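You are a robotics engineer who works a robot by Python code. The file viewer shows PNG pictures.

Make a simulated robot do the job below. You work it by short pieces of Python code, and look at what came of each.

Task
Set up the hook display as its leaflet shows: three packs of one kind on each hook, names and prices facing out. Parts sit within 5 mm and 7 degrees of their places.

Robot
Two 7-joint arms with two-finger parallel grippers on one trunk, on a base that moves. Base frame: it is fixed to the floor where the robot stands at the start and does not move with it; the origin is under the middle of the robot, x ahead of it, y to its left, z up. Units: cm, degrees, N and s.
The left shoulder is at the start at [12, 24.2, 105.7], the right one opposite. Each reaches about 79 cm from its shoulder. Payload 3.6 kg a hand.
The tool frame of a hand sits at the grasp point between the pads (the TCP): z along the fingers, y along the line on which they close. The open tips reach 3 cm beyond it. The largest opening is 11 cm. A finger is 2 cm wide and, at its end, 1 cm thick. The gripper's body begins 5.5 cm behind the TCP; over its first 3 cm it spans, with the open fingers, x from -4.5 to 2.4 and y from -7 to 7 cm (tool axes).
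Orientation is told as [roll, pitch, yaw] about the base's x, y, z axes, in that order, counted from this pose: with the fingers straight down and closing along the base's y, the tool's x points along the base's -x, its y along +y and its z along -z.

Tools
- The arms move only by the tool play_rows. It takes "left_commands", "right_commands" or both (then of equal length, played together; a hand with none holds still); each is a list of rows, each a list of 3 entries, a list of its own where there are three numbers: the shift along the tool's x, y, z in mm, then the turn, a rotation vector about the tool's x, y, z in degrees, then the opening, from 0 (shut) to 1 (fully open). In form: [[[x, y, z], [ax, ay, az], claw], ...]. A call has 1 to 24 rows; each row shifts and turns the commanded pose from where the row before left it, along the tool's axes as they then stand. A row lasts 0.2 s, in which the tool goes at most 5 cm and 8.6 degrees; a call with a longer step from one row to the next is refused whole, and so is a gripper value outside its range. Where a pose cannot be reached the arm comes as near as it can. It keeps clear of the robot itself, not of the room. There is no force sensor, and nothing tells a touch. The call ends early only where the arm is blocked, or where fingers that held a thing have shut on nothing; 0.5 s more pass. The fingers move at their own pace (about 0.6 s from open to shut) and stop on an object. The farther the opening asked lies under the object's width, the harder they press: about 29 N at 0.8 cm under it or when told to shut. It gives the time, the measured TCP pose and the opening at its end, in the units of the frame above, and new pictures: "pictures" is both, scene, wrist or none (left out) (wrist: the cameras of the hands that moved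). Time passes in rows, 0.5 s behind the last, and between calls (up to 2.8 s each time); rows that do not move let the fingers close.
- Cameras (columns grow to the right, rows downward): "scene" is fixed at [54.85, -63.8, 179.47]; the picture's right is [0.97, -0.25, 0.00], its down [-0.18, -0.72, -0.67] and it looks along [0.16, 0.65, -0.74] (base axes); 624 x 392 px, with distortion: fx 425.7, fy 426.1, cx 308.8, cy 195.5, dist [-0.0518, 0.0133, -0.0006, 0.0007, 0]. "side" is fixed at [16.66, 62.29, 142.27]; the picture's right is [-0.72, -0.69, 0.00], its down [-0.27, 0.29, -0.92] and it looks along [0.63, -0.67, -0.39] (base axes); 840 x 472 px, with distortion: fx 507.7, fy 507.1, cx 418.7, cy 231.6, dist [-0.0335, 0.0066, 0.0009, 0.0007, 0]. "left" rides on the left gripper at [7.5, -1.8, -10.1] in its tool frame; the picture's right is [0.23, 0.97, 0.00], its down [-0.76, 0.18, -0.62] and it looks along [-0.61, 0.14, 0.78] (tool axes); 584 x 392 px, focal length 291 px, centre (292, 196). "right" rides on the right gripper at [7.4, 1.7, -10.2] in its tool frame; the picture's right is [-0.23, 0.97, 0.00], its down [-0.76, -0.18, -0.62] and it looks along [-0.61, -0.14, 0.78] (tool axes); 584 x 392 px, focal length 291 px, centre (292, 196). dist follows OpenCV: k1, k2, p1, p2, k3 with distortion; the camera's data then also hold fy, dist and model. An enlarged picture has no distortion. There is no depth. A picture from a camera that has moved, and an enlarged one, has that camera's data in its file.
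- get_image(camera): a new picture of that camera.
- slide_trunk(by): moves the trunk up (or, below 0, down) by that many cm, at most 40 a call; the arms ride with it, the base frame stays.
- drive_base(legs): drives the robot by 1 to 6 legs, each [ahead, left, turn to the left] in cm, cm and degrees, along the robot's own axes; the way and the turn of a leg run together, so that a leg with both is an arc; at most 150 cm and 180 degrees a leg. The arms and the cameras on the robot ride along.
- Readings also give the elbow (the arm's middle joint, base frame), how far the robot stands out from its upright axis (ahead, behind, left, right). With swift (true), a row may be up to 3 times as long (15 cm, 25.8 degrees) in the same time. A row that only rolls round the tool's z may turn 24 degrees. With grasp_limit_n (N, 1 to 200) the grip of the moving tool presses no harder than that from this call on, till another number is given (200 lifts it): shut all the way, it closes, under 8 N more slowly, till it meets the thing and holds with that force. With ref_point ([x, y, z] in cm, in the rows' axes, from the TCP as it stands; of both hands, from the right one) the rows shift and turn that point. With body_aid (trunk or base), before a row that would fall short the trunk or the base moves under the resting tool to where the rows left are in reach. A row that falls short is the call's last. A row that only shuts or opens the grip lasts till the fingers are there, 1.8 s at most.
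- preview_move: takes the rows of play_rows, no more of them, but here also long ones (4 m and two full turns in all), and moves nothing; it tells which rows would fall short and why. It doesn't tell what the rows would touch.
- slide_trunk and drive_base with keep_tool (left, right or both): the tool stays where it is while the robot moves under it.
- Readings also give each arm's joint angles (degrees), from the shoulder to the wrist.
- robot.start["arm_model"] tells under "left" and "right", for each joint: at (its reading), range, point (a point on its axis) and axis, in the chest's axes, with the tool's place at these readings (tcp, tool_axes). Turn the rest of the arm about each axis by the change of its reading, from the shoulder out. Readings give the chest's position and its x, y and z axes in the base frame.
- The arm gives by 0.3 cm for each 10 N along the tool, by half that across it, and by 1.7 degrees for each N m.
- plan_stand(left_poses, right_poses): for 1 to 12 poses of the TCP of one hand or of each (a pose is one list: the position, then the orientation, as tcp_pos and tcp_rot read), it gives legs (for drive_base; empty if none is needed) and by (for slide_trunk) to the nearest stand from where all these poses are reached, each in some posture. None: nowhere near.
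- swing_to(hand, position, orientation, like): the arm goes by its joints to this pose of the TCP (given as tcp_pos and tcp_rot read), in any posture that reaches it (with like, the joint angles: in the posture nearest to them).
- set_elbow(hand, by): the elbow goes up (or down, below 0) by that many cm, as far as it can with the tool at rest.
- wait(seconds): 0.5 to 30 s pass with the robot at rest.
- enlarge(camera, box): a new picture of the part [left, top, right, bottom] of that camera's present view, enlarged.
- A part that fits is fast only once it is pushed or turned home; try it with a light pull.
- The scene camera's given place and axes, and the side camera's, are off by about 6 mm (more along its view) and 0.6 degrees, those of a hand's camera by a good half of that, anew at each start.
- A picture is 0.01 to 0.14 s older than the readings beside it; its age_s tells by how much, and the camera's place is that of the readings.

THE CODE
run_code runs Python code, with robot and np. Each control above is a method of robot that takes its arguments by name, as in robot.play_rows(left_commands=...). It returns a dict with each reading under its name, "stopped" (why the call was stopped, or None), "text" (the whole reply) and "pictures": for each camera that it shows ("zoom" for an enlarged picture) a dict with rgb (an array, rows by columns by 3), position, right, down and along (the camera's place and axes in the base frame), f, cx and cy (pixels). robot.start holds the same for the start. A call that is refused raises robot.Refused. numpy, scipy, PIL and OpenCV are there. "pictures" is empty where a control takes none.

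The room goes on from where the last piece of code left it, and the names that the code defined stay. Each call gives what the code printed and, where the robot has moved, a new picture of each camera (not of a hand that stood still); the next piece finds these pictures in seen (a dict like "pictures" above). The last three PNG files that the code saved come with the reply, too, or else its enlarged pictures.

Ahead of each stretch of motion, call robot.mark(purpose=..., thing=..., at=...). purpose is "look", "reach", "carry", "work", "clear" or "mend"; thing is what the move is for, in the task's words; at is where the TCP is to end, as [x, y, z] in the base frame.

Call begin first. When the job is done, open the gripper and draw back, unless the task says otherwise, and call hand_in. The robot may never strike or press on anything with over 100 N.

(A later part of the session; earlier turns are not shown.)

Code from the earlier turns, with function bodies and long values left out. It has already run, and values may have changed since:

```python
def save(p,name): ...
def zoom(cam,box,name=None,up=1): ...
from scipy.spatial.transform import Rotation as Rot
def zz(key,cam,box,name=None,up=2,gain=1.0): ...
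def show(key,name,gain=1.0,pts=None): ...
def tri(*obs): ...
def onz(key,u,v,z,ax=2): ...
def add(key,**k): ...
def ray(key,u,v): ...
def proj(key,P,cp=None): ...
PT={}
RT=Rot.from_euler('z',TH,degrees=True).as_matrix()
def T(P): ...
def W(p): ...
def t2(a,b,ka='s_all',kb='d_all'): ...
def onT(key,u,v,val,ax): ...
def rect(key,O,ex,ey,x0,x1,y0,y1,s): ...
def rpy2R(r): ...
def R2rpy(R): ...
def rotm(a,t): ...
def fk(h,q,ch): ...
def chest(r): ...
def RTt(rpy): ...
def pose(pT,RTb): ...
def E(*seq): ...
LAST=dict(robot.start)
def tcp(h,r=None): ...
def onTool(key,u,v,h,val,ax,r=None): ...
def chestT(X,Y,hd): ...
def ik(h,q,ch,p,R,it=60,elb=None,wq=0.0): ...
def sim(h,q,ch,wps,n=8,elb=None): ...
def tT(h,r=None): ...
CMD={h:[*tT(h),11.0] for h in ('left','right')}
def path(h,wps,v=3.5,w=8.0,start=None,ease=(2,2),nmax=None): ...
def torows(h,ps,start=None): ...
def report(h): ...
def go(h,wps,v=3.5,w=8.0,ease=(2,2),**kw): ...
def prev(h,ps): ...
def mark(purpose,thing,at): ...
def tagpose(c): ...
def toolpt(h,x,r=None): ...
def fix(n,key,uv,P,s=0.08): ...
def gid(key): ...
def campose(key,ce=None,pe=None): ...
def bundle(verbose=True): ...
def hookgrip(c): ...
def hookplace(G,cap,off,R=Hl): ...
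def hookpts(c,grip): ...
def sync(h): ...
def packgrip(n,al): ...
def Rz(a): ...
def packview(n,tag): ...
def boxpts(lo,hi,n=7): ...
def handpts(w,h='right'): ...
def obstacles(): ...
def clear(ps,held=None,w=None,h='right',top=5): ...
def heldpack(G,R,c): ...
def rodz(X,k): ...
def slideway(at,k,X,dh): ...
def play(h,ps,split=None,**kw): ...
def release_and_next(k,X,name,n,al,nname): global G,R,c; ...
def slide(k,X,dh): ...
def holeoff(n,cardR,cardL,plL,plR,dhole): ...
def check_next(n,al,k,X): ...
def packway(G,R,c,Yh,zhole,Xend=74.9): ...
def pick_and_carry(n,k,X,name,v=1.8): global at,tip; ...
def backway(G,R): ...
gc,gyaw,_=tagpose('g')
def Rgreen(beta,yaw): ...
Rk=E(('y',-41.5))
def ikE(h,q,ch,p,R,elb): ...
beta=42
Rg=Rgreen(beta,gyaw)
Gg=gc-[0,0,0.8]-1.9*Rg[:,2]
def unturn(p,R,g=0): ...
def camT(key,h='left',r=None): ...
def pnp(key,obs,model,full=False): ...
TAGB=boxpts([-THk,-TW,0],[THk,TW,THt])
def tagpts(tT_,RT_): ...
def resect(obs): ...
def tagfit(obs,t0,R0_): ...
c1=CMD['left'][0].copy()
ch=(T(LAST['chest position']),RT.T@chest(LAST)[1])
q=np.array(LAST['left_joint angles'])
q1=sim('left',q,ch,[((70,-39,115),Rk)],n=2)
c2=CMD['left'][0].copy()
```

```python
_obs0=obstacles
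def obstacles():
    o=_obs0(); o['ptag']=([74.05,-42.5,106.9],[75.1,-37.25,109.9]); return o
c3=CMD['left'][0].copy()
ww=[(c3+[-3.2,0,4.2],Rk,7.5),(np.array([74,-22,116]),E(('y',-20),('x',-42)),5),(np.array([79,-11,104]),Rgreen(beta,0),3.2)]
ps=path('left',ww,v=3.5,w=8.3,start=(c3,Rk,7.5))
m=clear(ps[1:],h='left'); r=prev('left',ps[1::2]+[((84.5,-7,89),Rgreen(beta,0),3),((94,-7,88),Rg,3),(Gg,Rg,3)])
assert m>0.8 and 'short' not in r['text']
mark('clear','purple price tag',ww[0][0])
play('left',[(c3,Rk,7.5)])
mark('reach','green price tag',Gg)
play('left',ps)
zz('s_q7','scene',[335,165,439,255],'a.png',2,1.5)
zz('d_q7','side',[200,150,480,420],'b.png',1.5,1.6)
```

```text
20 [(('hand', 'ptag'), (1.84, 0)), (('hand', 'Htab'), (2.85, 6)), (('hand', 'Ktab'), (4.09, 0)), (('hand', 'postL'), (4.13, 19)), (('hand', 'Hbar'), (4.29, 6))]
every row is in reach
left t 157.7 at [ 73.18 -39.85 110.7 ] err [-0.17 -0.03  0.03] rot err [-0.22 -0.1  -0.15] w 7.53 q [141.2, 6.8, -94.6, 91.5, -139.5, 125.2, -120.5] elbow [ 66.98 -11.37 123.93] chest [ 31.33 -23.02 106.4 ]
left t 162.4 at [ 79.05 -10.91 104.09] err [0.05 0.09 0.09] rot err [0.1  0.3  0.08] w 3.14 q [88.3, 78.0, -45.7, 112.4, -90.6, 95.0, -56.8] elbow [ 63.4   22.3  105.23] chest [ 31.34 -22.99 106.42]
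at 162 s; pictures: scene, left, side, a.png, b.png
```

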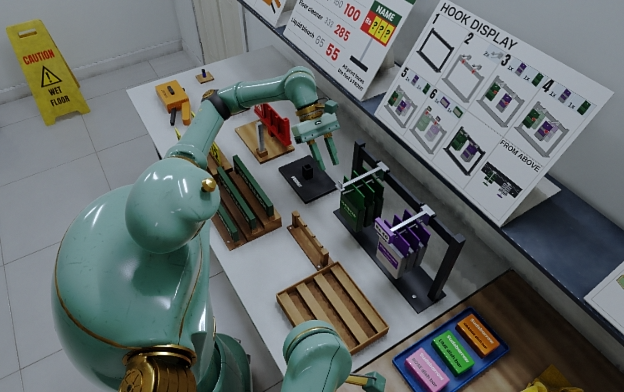

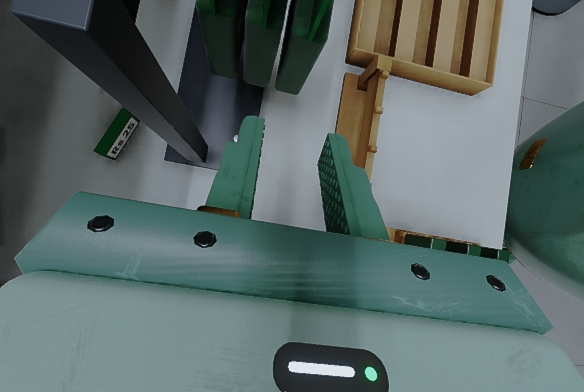

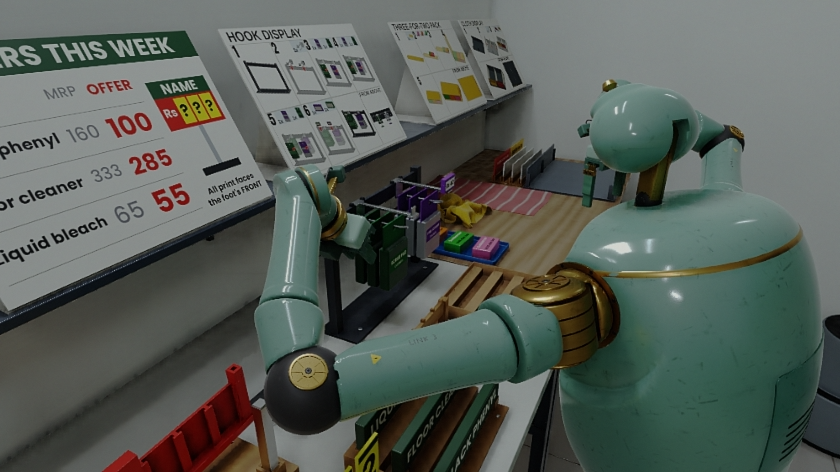

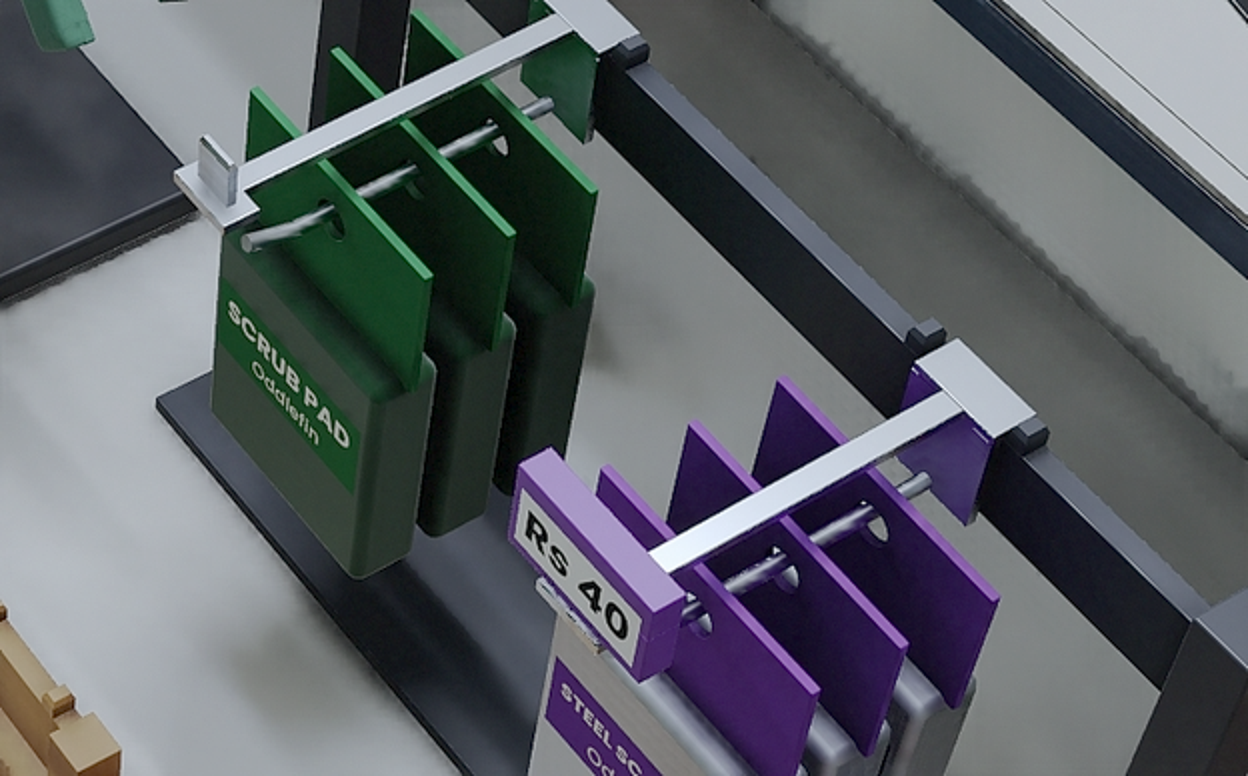

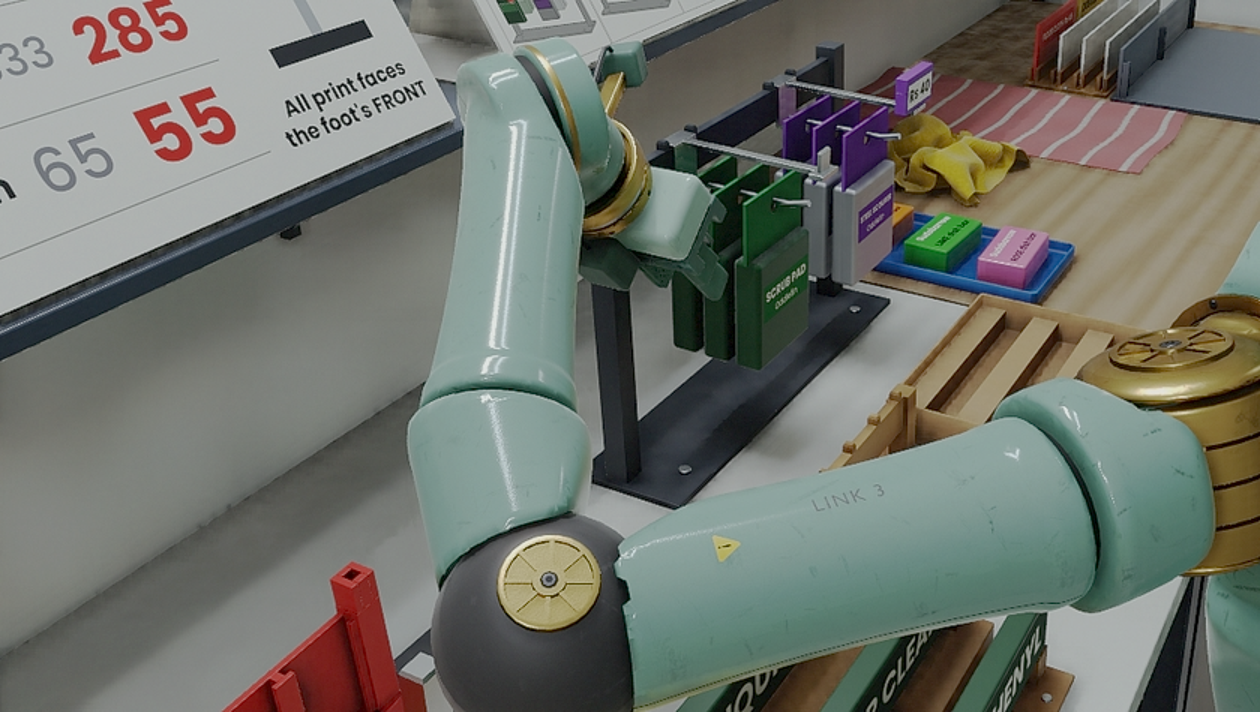

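```python
print('bracket ends',onT('d_all',323,360,110.5,0),onT('d_all',516,269,110.5,0),onT('l_q1',985,660,110.5,0),onT('l_q1',140,487,110.5,0))
print('shelf lower edge',onT('d_q7',0,360,91.5,0),onT('d_q7',455,150,91.5,0),'upper',onT('d_q7',0,335,113.3,2),onT('s_all',1100,545,113.3,2))
print('cards',t2((393,226),(563,647)), onT('d_all',568,647,17,1),onT('s_all',445,298,17,1), 'red tall',onT('s_all',516,178,82.3,0),onT('s_all',531,196,82.3,0))
_obs1=obstacles
def obstacles():
    o=_obs1(); o['red']=([81,15,82],[83.8,40,97]); o['red2']=([81,29,82],[83.8,42,101]); o['cards']=([50,17,82],[62,46,95]); return o
def armclear(ps,top=6):
    q=np.array(LAST['left_joint angles']); ch=(T(LAST['chest position']),RT.T@chest(LAST)[1]); O=obstacles(); res={}; el=[]
    for i,(p,Rr,g) in enumerate(ps):
        q,e=ik('left',q,ch,p,Rr); pts=fk('left',q,ch)[2]; el.append(pts[3][2])
        for s,a,b,rad in (('upper',pts[1],pts[3],4.8),('fore',pts[3],pts[5],4.3),('wrist',pts[5],pts[5],5.8)):
            X=np.linspace(a,b,25)
            for n,(lo,hi) in O.items():
                d=np.linalg.norm(np.maximum(0,np.maximum(np.array(lo)-X,X-np.array(hi))),axis=1).min()-rad
                if d<res.get((s,n),(99,))[0]: res[(s,n)]=(round(float(d),1),i)
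    out=sorted(res.items(),key=lambda a:a[1][0])[:top]; print(out,'elbow z',np.round(el),q.round()); return out[0][1][0]
Rg=Rgreen(beta,gyaw); Gg=gc-[0,0,1.0]-1.9*Rg[:,2]; print(Gg)
Gpre=Gg-3.6*Rg[:,2]
ps=path('left',[((84,-7.5,90),Rgreen(beta,0),3.2),((93.5,-7.3,88.3),Rgreen(beta,-14),3.2),(Gpre,Rg,3.2)],v=2.6)
clear(ps,h='left'); armclear(ps+[(Gg,Rg,3)]); prev('left',ps+[(Gg,Rg,3)]);
```

```text
bracket ends [110.5   -6.76 101.33] [110.5  -51.44 101.47] [110.5   -9.92 100.8 ] [110.5  -54.04 100.78]
shelf lower edge [ 91.5   25.32 111.9 ] [ 91.5   -4.89 111.88] upper [ 91.01  25.28 113.3 ] [ 91.88 -66.94 113.3 ]
cards (array([ 55.3 ,  23.65, 104.47]), [0.88, 0.88]) [58.34 17.   96.37] [59.62 17.   94.08] red tall [82.3  37.37 95.96] [82.3  31.69 95.61]
[ 95.81 -13.21  85.3 ]
14 [(('hand', 'shelf'), (2.13, 7)), (('hand', 'postL'), (2.98, 7)), (('hand', 'table'), (3.18, 13)), (('hand', 'socket'), (3.23, 7)), (('hand', 'foot'), (3.27, 9))]
[(('fore', 'pole'), (1.4, 9)), (('fore', 'red'), (1.7, 9)), (('wrist', 'shelf'), (2.0, 8)), (('upper', 'pole'), (2.1, 10)), (('upper', 'cards'), (2.1, 8)), (('fore', 'cards'), (2.8, 8))] elbow z [105. 105. 105. 105. 105. 104. 104. 102. 101. 101. 101. 102. 102. 102. 100.] [  90.   45.  -68.   45.  -97.  107. -123.]
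every row is in reach
at 162 s; pictures: scene, side
```

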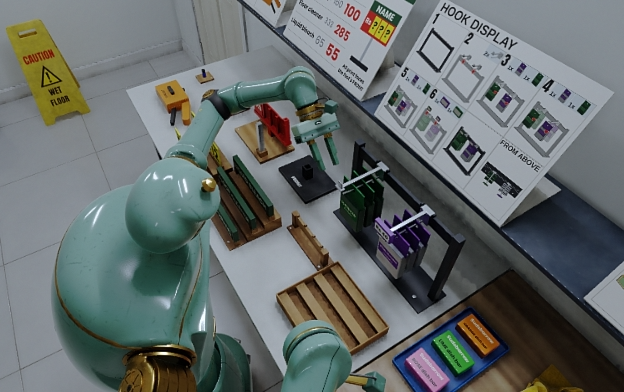

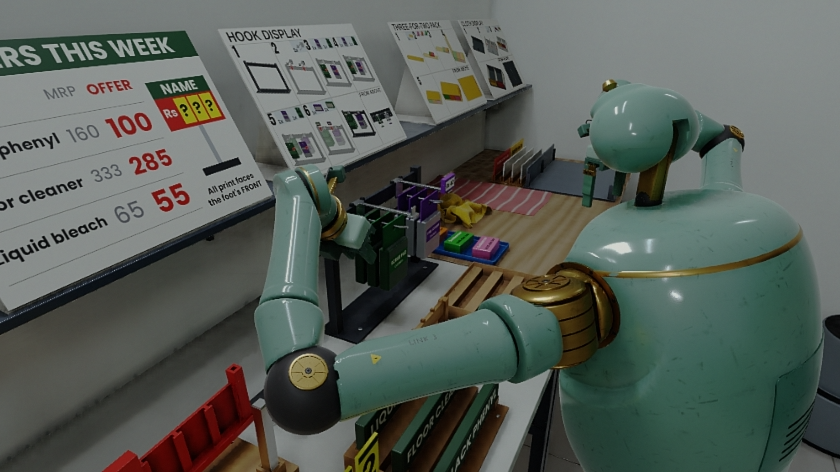

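```python
P,e=t2((985,660),(323,360),'l_q1','d_all'); print(P,e)
print([onT('l_q1',*uv,P[1],1) for uv in [(990,678),(1112,783)]],[onT('l_q1',*uv,-54.3,1) for uv in [(140,505),(25,610)]])
zz('d_c','side',[320,410,420,472],'a.png',1.5,1.5); zz('s_c','scene',[170,110,274,190],'b.png',2,1.4)
q=np.array(LAST['left_joint angles']); ch=(T(LAST['chest position']),RT.T@chest(LAST)[1]); p,Rr=CMD['left'][:2]
qsave=LAST['left_joint angles']
for dq in (20,35,50):
    qq,e=ik('left',q+[dq,0,-dq*1.1,0,dq*.3,-dq*.3,0],ch,p,Rr); print(qq.round(),e,fk('left',qq,ch)[2][3])
    LAST['left_joint angles']=qq; armclear(ps+[(Gg,Rg,3)])
LAST['left_joint angles']=qsave
```

```text
[112.8   -8.62 100.05] [0.04, 0.04]
[array([112.1 ,  -8.62, 101.21]), array([101.26,  -8.62, 108.4 ])] [array([112.29, -54.3 , 101.08]), array([ 99.69, -54.3 , 110.02])]
[108.  81. -68. 113. -85.  89. -57.] 8.523104056771509e-05 [ 62.45  22.79 107.19]
[(('wrist', 'shelf'), (2.0, 8)), (('fore', 'red'), (2.8, 9)), (('fore', 'pole'), (3.3, 9)), (('fore', 'shelf'), (3.5, 8)), (('upper', 'pole'), (3.8, 10)), (('wrist', 'wall'), (4.2, 13))] elbow z [107. 107. 106. 106. 106. 105. 105. 104. 104. 104. 104. 104. 104. 104. 102.] [  97.   46.  -85.   45.  -82.  101. -123.]
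[123.  81. -85. 113. -82.  86. -57.] 0.00014607147538749096 [ 62.04  23.03 108.35]
[(('wrist', 'shelf'), (2.0, 8)), (('fore', 'shelf'), (3.3, 13)), (('fore', 'red'), (3.7, 9)), (('wrist', 'wall'), (4.2, 13)), (('fore', 'pole'), (4.5, 8)), (('wrist', 'leaf114'), (5.4, 8))] elbow z [108. 108. 107. 107. 106. 106. 106. 106. 106. 106. 106. 105. 105. 105. 104.] [ 102.   46.  -98.   45.  -71.   97. -124.]
[ 138.   81. -102.  113.  -79.   84.  -58.] 0.0002715112504798248 [ 61.64  23.2  109.48]
[(('wrist', 'shelf'), (2.0, 8)), (('fore', 'shelf'), (2.8, 12)), (('wrist', 'wall'), (4.2, 13)), (('fore', 'red'), (4.5, 8)), (('fore', 'pole'), (5.4, 7)), (('wrist', 'leaf114'), (5.4, 8))] elbow z [109. 109. 108. 107. 107. 107. 107. 107. 107. 108. 107. 107. 107. 106. 105.] [ 107.   45. -111.   45.  -60.   94. -125.]
at 162 s; pictures: a.png, b.png
```

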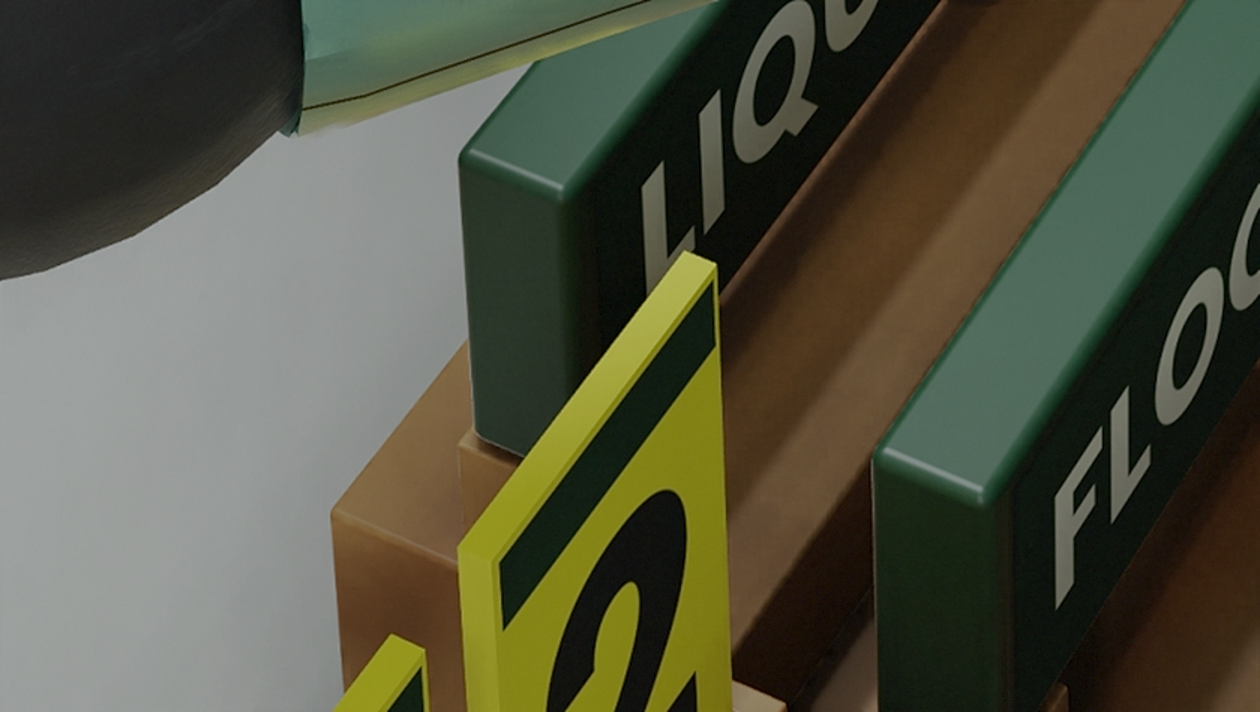

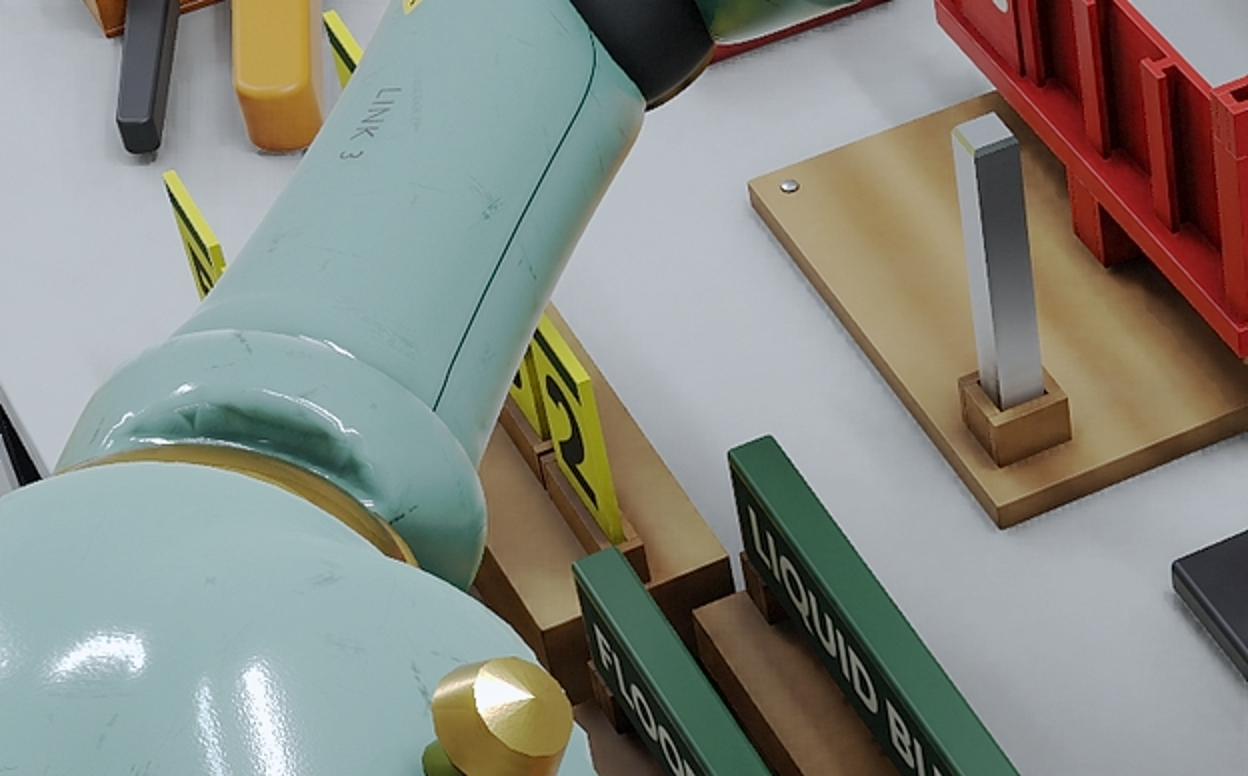

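```python
print('card top',t2((585,378),(700,257),'s_c','d_c'))
_obs2=obstacles
def obstacles():
    o=_obs2()
    for X in range(96,112,2): o['brace%d'%X]=([X,-9.4,101-0.5+(110-X)*0.69],[X+2,-7.8,112])
    return o
r=robot.set_elbow(hand='left',by=3); LAST.update(r); print(r['stopped']); report('left')
ps=path('left',[((83.5,-7.5,90),Rgreen(beta,0),3.2),((93.5,-7.3,88.3),Rgreen(beta,-14),3.2),(Gpre,Rg,3.2)],v=2.6)
m=clear(ps,h='left'); m2=armclear(ps+[(Gg,Rg,3)]); r=prev('left',ps+[(Gg,Rg,3)])
assert min(m,m2)>1.8 and 'short' not in r['text']
play('left',ps)
gp=[PT[n] for n in ('gFL','gBL','gBR','gFR','gFRb')]
zz('l_g1','left',[150,20,450,240],None,2); show('l_g1','a.png',1.6,gp); print([proj('l_g1',p).round() for p in gp])
zz('d_g1','side',[150,190,400,400],'b.png',1.5,1.8)
```

```text
card top (array([59.14, 15.98, 95.29]), [0.02, 0.02])
None
left t 163.6 at [ 79.   -10.91 104.1 ] err [-0.    0.09  0.1 ] rot err [ 0.1   0.22 -0.06] w 3.14 q [111.9, 80.7, -72.7, 112.5, -84.3, 89.0, -57.1] elbow [ 62.28  22.85 107.45] chest [ 31.34 -23.   106.41]
14 [(('hand', 'brace102'), (1.79, 13)), (('hand', 'shelf'), (2.21, 7)), (('hand', 'brace100'), (2.71, 11)), (('hand', 'brace104'), (2.77, 13)), (('hand', 'postL'), (2.96, 7))]
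[(('wrist', 'shelf'), (2.1, 8)), (('fore', 'red'), (3.1, 9)), (('wrist', 'brace104'), (3.4, 14)), (('fore', 'shelf'), (3.6, 8)), (('fore', 'pole'), (3.6, 8)), (('wrist', 'brace102'), (3.6, 14))] elbow z [107. 107. 107. 106. 106. 106. 105. 105. 104. 104. 104. 104. 104. 104. 103.] [  98.   46.  -89.   45.  -79.  100. -123.]
every row is in reach
Traceback (most recent call last):
  File "code70", line 11, in <module>
    assert min(m,m2)>1.8 and 'short' not in r['text']
           ^^^^^^^^^^^^^^^^^^^^^^^^^^^^^^^^^^^^^^^^^^
AssertionError
at 164 s; pictures: scene, side
```

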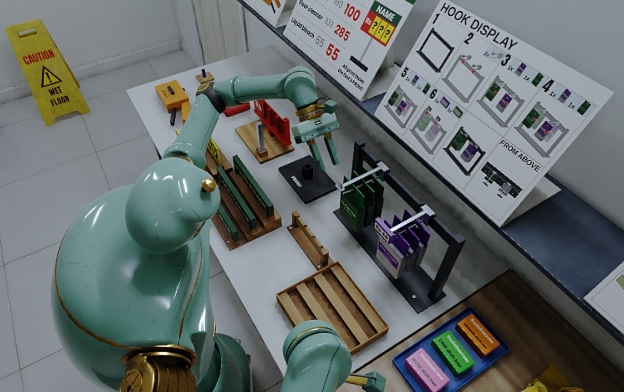

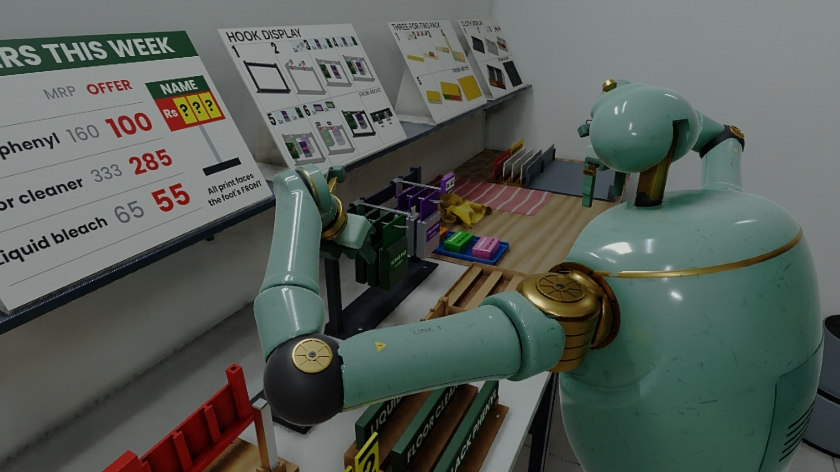

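```python
tg=Rz(gyaw)@[0,1,0]; Gpre=Gg+4.4*tg+[0,0,1.3]
ps=path('left',[((83.5,-7.5,90),Rgreen(beta,0),3.2),((93.5,-7.0,88.0),Rgreen(beta,-14),3.2),(Gpre,Rg,3.2)],v=2.6)
m=clear(ps,h='left'); m2=armclear(ps+[(Gg,Rg,3)]); r=prev('left',ps+[(Gg,Rg,3)])
assert min(m,m2)>1.5 and 'short' not in r['text']
play('left',ps)
gp=[PT[n] for n in ('gFL','gBL','gBR','gFR','gFRb')]
zz('l_g1','left',[150,0,450,220],None,2); show('l_g1','a.png',1.6,gp); print([proj('l_g1',p).round() for p in gp])
zz('d_g1','side',[150,190,400,400],'b.png',1.5,1.8)
```

```text
14 [(('hand', 'table'), (1.8, 13)), (('hand', 'shelf'), (2.31, 7)), (('hand', 'brace104'), (2.67, 13)), (('hand', 'brace102'), (2.7, 12)), (('hand', 'socket'), (3.01, 7))]
[(('wrist', 'shelf'), (2.1, 8)), (('fore', 'red'), (3.0, 9)), (('wrist', 'brace104'), (3.4, 14)), (('wrist', 'wall'), (3.5, 13)), (('fore', 'shelf'), (3.6, 8)), (('fore', 'pole'), (3.6, 8))] elbow z [107. 107. 107. 106. 106. 106. 105. 105. 104. 104. 104. 104. 104. 104. 103.] [  98.   46.  -88.   45.  -79.  100. -123.]
every row is in reach
left t 166.8 at [97.49 -9.1  86.73] err [ 0.16 -0.02  0.13] rot err [-0.52  0.03 -0.09] w 3.14 q [100.6, 44.7, -90.4, 33.7, -82.2, 110.1, -134.8] elbow [ 72.93   6.64 103.74] chest [ 31.34 -22.99 106.46]
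[array([607., 430.]), array([543., 418.]), array([601.,  77.]), array([665.,  93.]), array([621., 197.])]
at 167 s; pictures: scene, left, side, a.png, b.png
```

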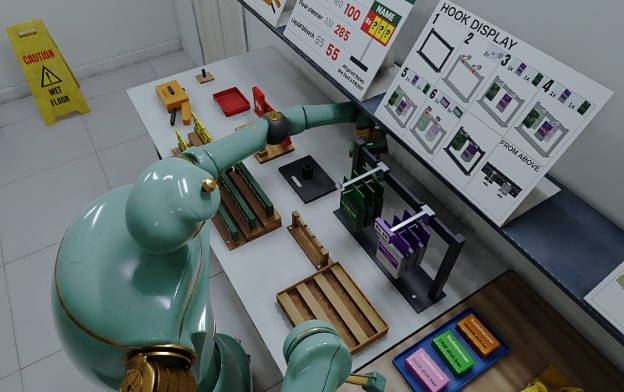

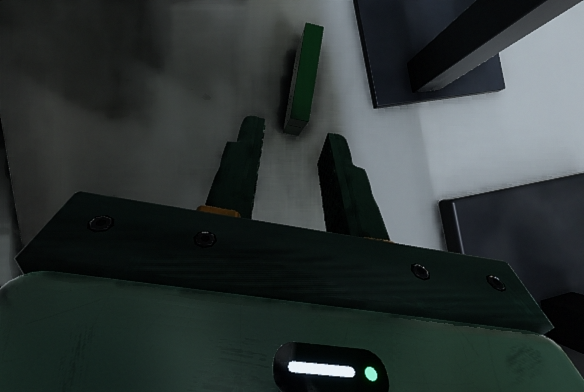

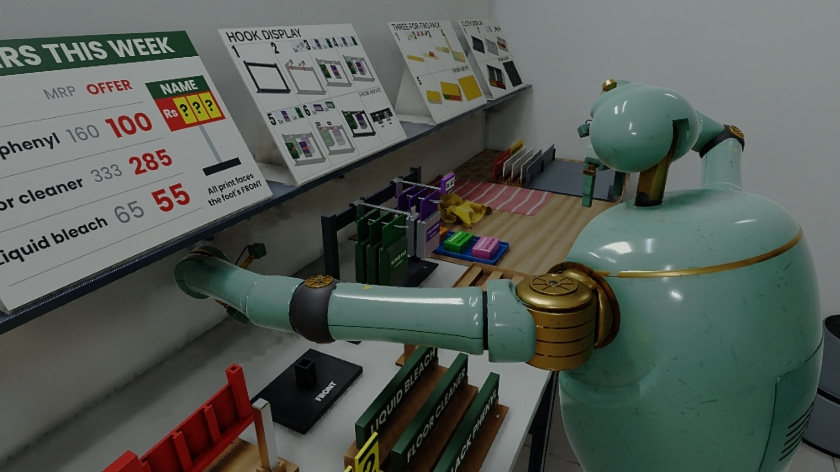

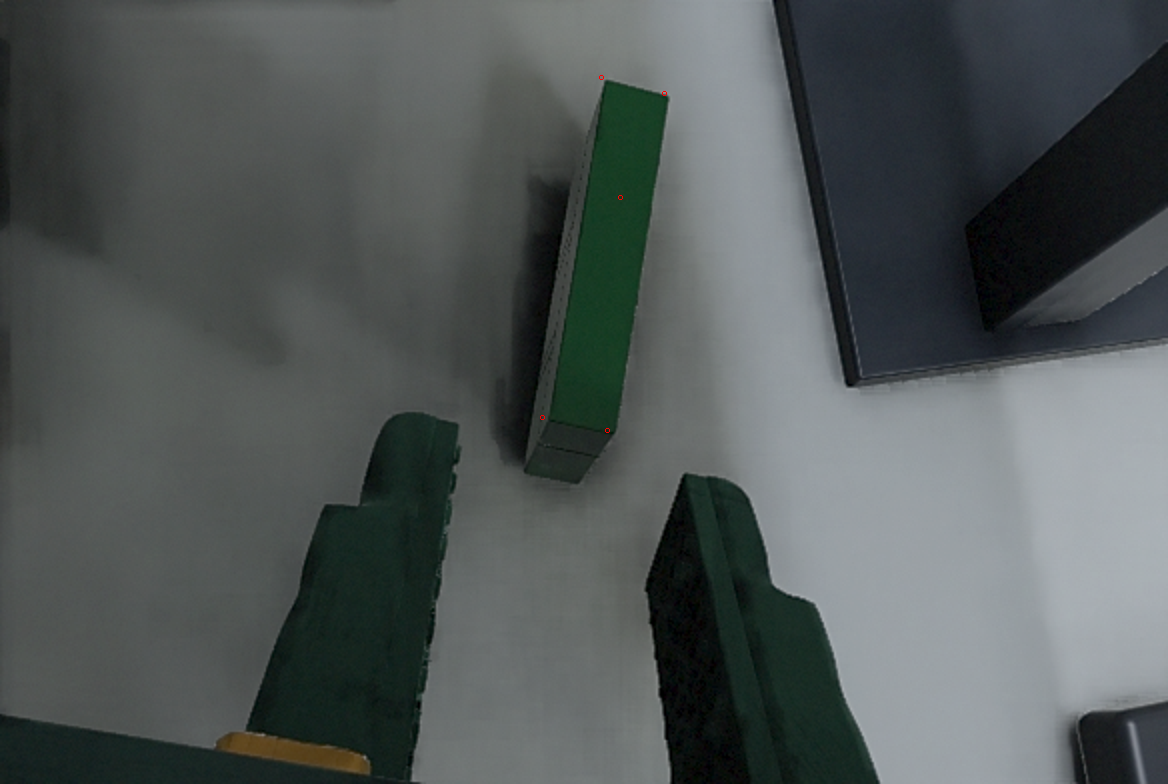

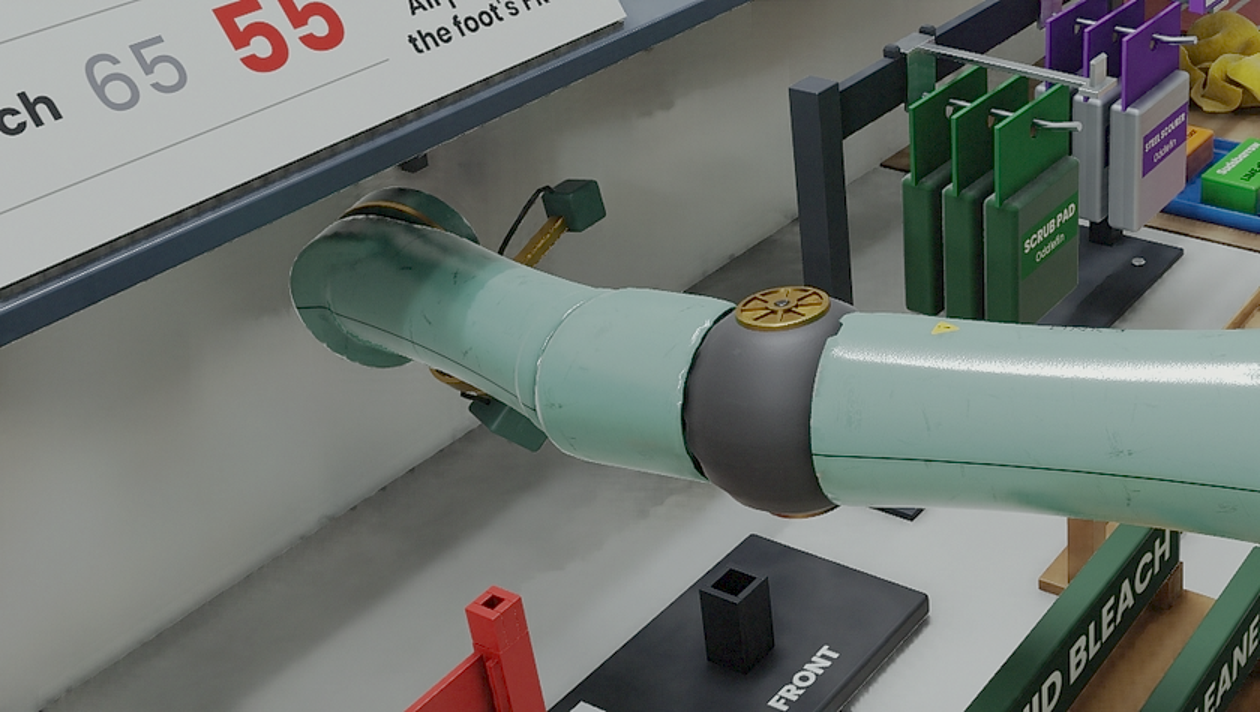

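```python
cs=[onT('l_g1',*uv,gc[2],2) for uv in [(615,433),(550,420),(605,80),(669,96)]]
p,Rr=tT('left'); ct=[Rr.T@(x-p) for x in cs]; print(ct)
dy=np.mean([x[1] for x in ct])-0.07; print(dy)
assert abs(dy)<0.4
Gg2=Gg+dy*Rg[:,1]
go('left',[(Gg2,Rg,2.6)],v=1.5,ease=(1,2))
zz('l_g2','left',[210,60,390,220],'a.png',2,2.0)
play('left',[(Gg2,Rg,0),(Gg2,Rg,0)],grasp_limit_n=25)
zz('l_g3','left',[210,60,390,220],'b.png',2,2.0)
GRIPG=tT('left')
```

```text
[array([1.06, 0.75, 3.47]), array([ 1.05, -0.21,  3.46]), array([ 4.83, -0.27,  6.93]), array([4.85, 0.7 , 6.94])]
0.17153046014091822
left t 168.1 at [ 95.65 -13.14  85.4 ] err [0.   0.01 0.1 ] rot err [-0.12 -0.04 -0.06] w 2.68 q [97.8, 47.1, -87.0, 47.2, -80.2, 99.4, -121.7] elbow [ 72.87   7.93 102.73] chest [ 31.34 -23.   106.46]
left t 169.4 at [ 95.66 -13.14  85.39] err [0.01 0.01 0.09] rot err [-0.19  0.07 -0.13] w 0.97 q [97.8, 47.0, -87.0, 47.0, -80.2, 99.6, -121.8] elbow [ 72.87   7.93 102.73] chest [ 31.34 -23.   106.46]
at 169 s; pictures: scene, left, side, a.png, b.png
```

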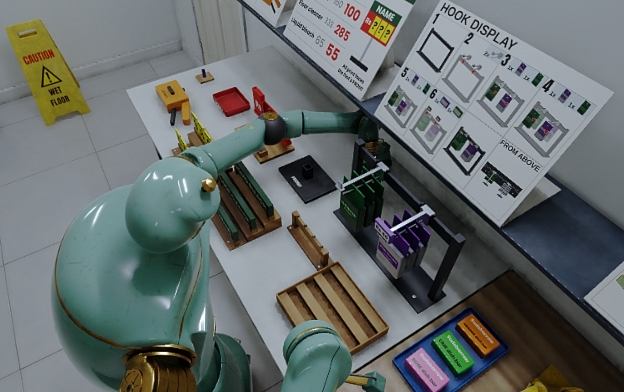

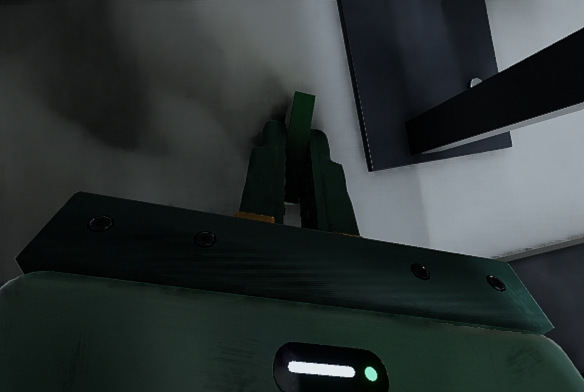

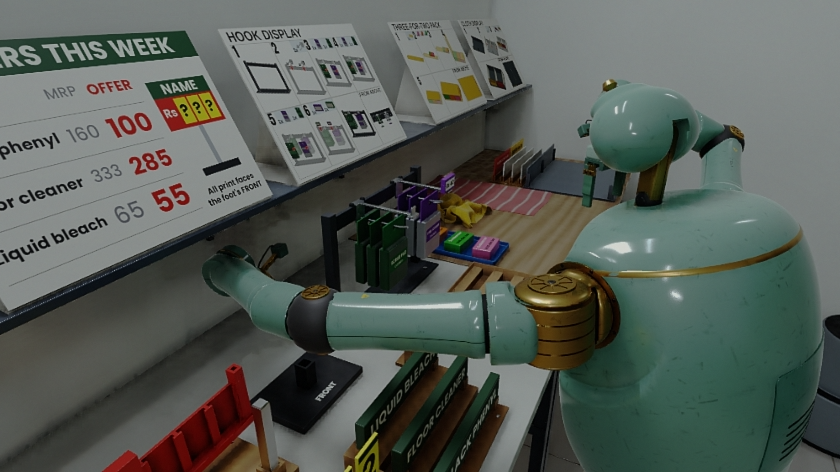

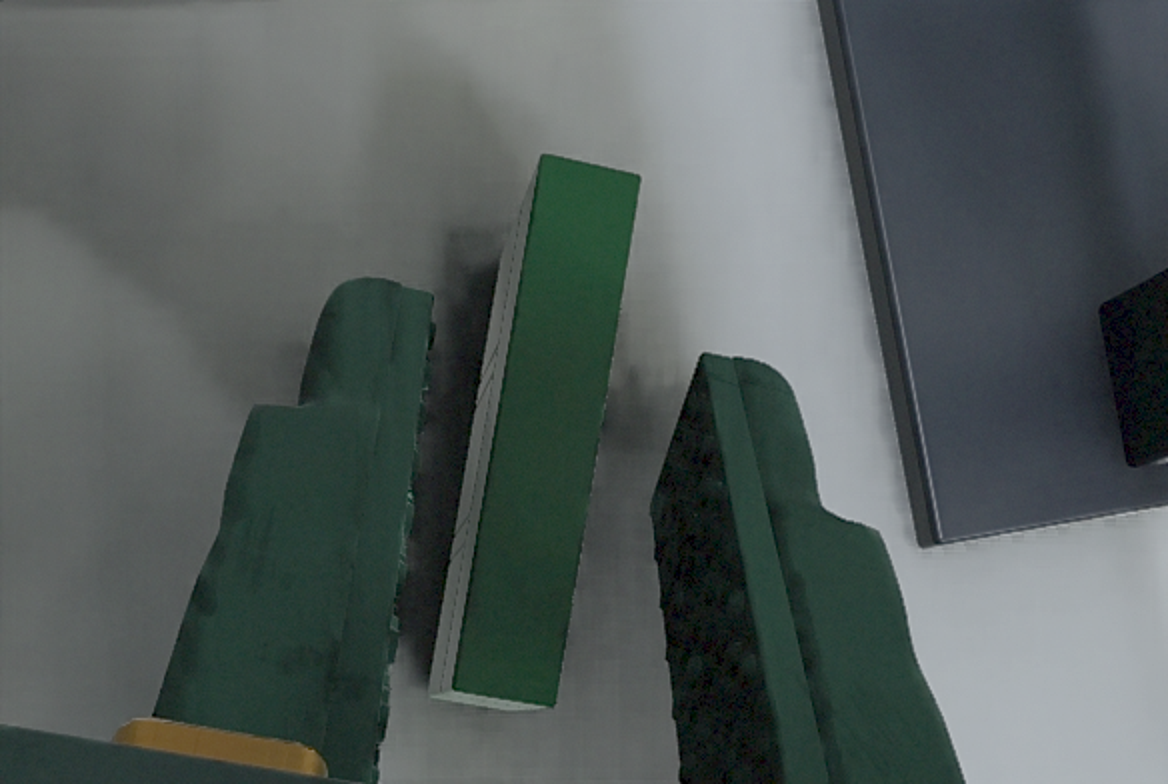

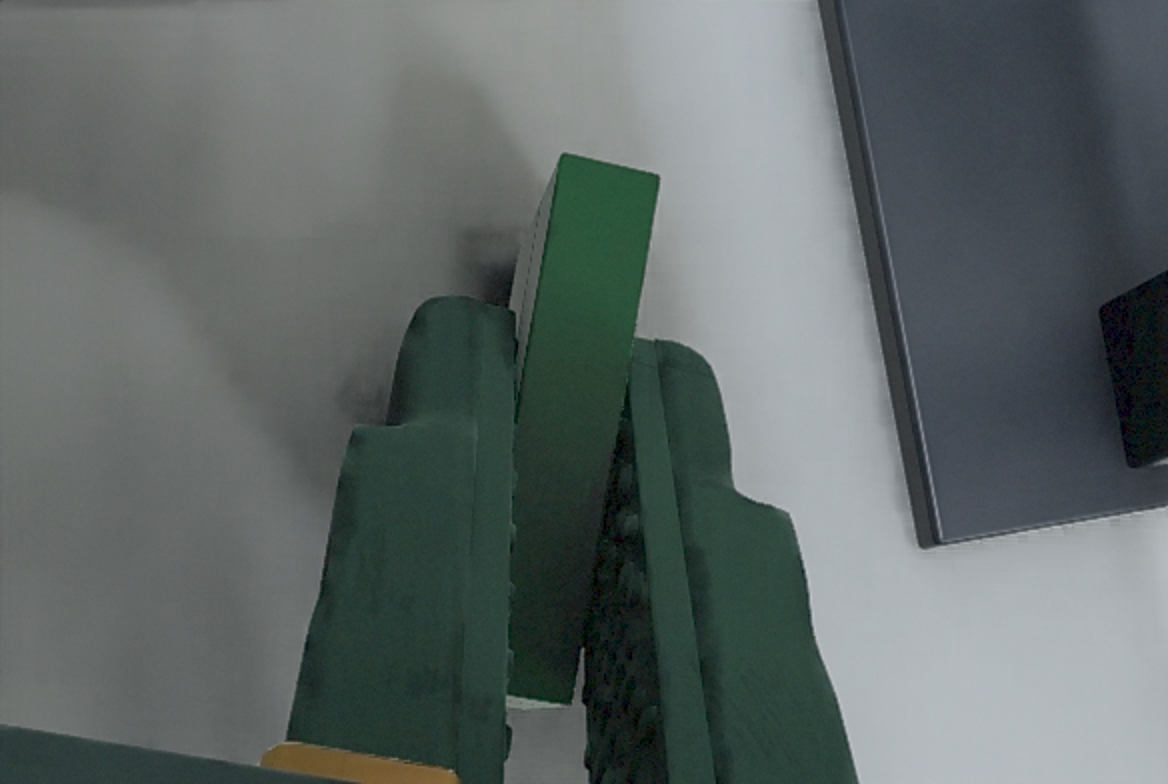

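```python
gT=Rg.T@(gc-[0,0,2.95]-(Gg+[0,0,0.08])); gT[1]=0; gR=Rg.T@Rz(gyaw)
Rh=Rot.from_euler('y',-1.5,degrees=True).as_matrix()@Rgreen(beta,0)
seatH=np.array([74.58,-23.77,106.87]); PH=seatH-Rh@gT; print(PH)
ps=path('left',[(Gg2+[0,1.0,1.8],Rg,0),((93,-7.0,88.0),Rgreen(beta,-12),0),((83.5,-7.0,90),Rgreen(beta,0),0),((77,-11,105),Rgreen(beta,0),0),(PH+[0,5,4.2],Rh,0),(PH+[-0.05,0,3.6],Rh,0),(PH+[-0.05,0,2.3],Rh,0)],v=2.9,ease=(2,3))
m=clear(ps[2:],TAGB@gR.T+gT,1.0,h='left',top=8); m2=armclear(ps); r=prev('left',ps[1::2])
assert m>0.5 and m2>1.5 and 'short' not in r['text']
mark('carry','green price tag',PH)
play('left',ps)
pts=tagpts(gT,gR)+[PT['HpFL'],PT['HpFR']]
zz('l_g4','left',[210,60,390,220],'a.png',2,1.6)
zz('s_g4','scene',[305,150,385,205],'b.png',2,1.6)
zz('d_g4','side',[370,175,460,230],'c.png',1.5,1.7)
print([proj('s_g4',p).round() for p in pts]);print([proj('d_g4',p).round() for p in pts])
```

```text
[ 74.49 -22.5  110.31]
20 [(('held', 'Htab'), (0.72, 19)), (('hand', 'Htab'), (1.25, 19)), (('held', 'Hbar'), (1.98, 19)), (('held', 'Hplate'), (2.26, 19)), (('held', 'foot'), (2.3, 3)), (('held', 'table'), (2.31, 0)), (('hand', 'shelf'), (2.36, 3)), (('held', 'postL'), (2.43, 3))]
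[(('wrist', 'shelf'), (2.3, 5)), (('fore', 'red'), (2.8, 3)), (('wrist', 'brace104'), (3.3, 0)), (('fore', 'pole'), (3.4, 4)), (('wrist', 'brace102'), (3.4, 0)), (('fore', 'shelf'), (3.8, 4))] elbow z [103. 104. 104. 104. 104. 105. 105. 105. 106. 106. 106. 107. 107. 108. 108. 109. 110. 112. 112. 112. 112. 112.] [121.  59. -67. 112. -92.  92. -33.]
every row is in reach
left t 174.1 at [ 74.45 -22.58 112.71] err [ 0.01 -0.08  0.1 ] rot err [ 0.08 -0.06 -0.05] w 0.97 q [120.6, 59.2, -66.2, 112.5, -92.4, 92.7, -32.6] elbow [ 69.11  14.44 111.71] chest [ 31.33 -22.98 106.46]
[array([626., 538.]), array([634., 413.]), array([446., 339.]), array([450., 213.]), array([676., 514.]), array([685., 389.]), array([495., 316.]), array([500., 190.]), array([482., 492.]), array([560., 580.])]
[array([720., 308.]), array([726., 120.]), array([557., 419.]), array([562., 224.]), array([661., 296.]), array([667., 109.]), array([497., 406.]), array([500., 211.]), array([604., 545.]), array([678., 490.])]
at 174 s; pictures: scene, left, side, a.png, b.png, c.png
```

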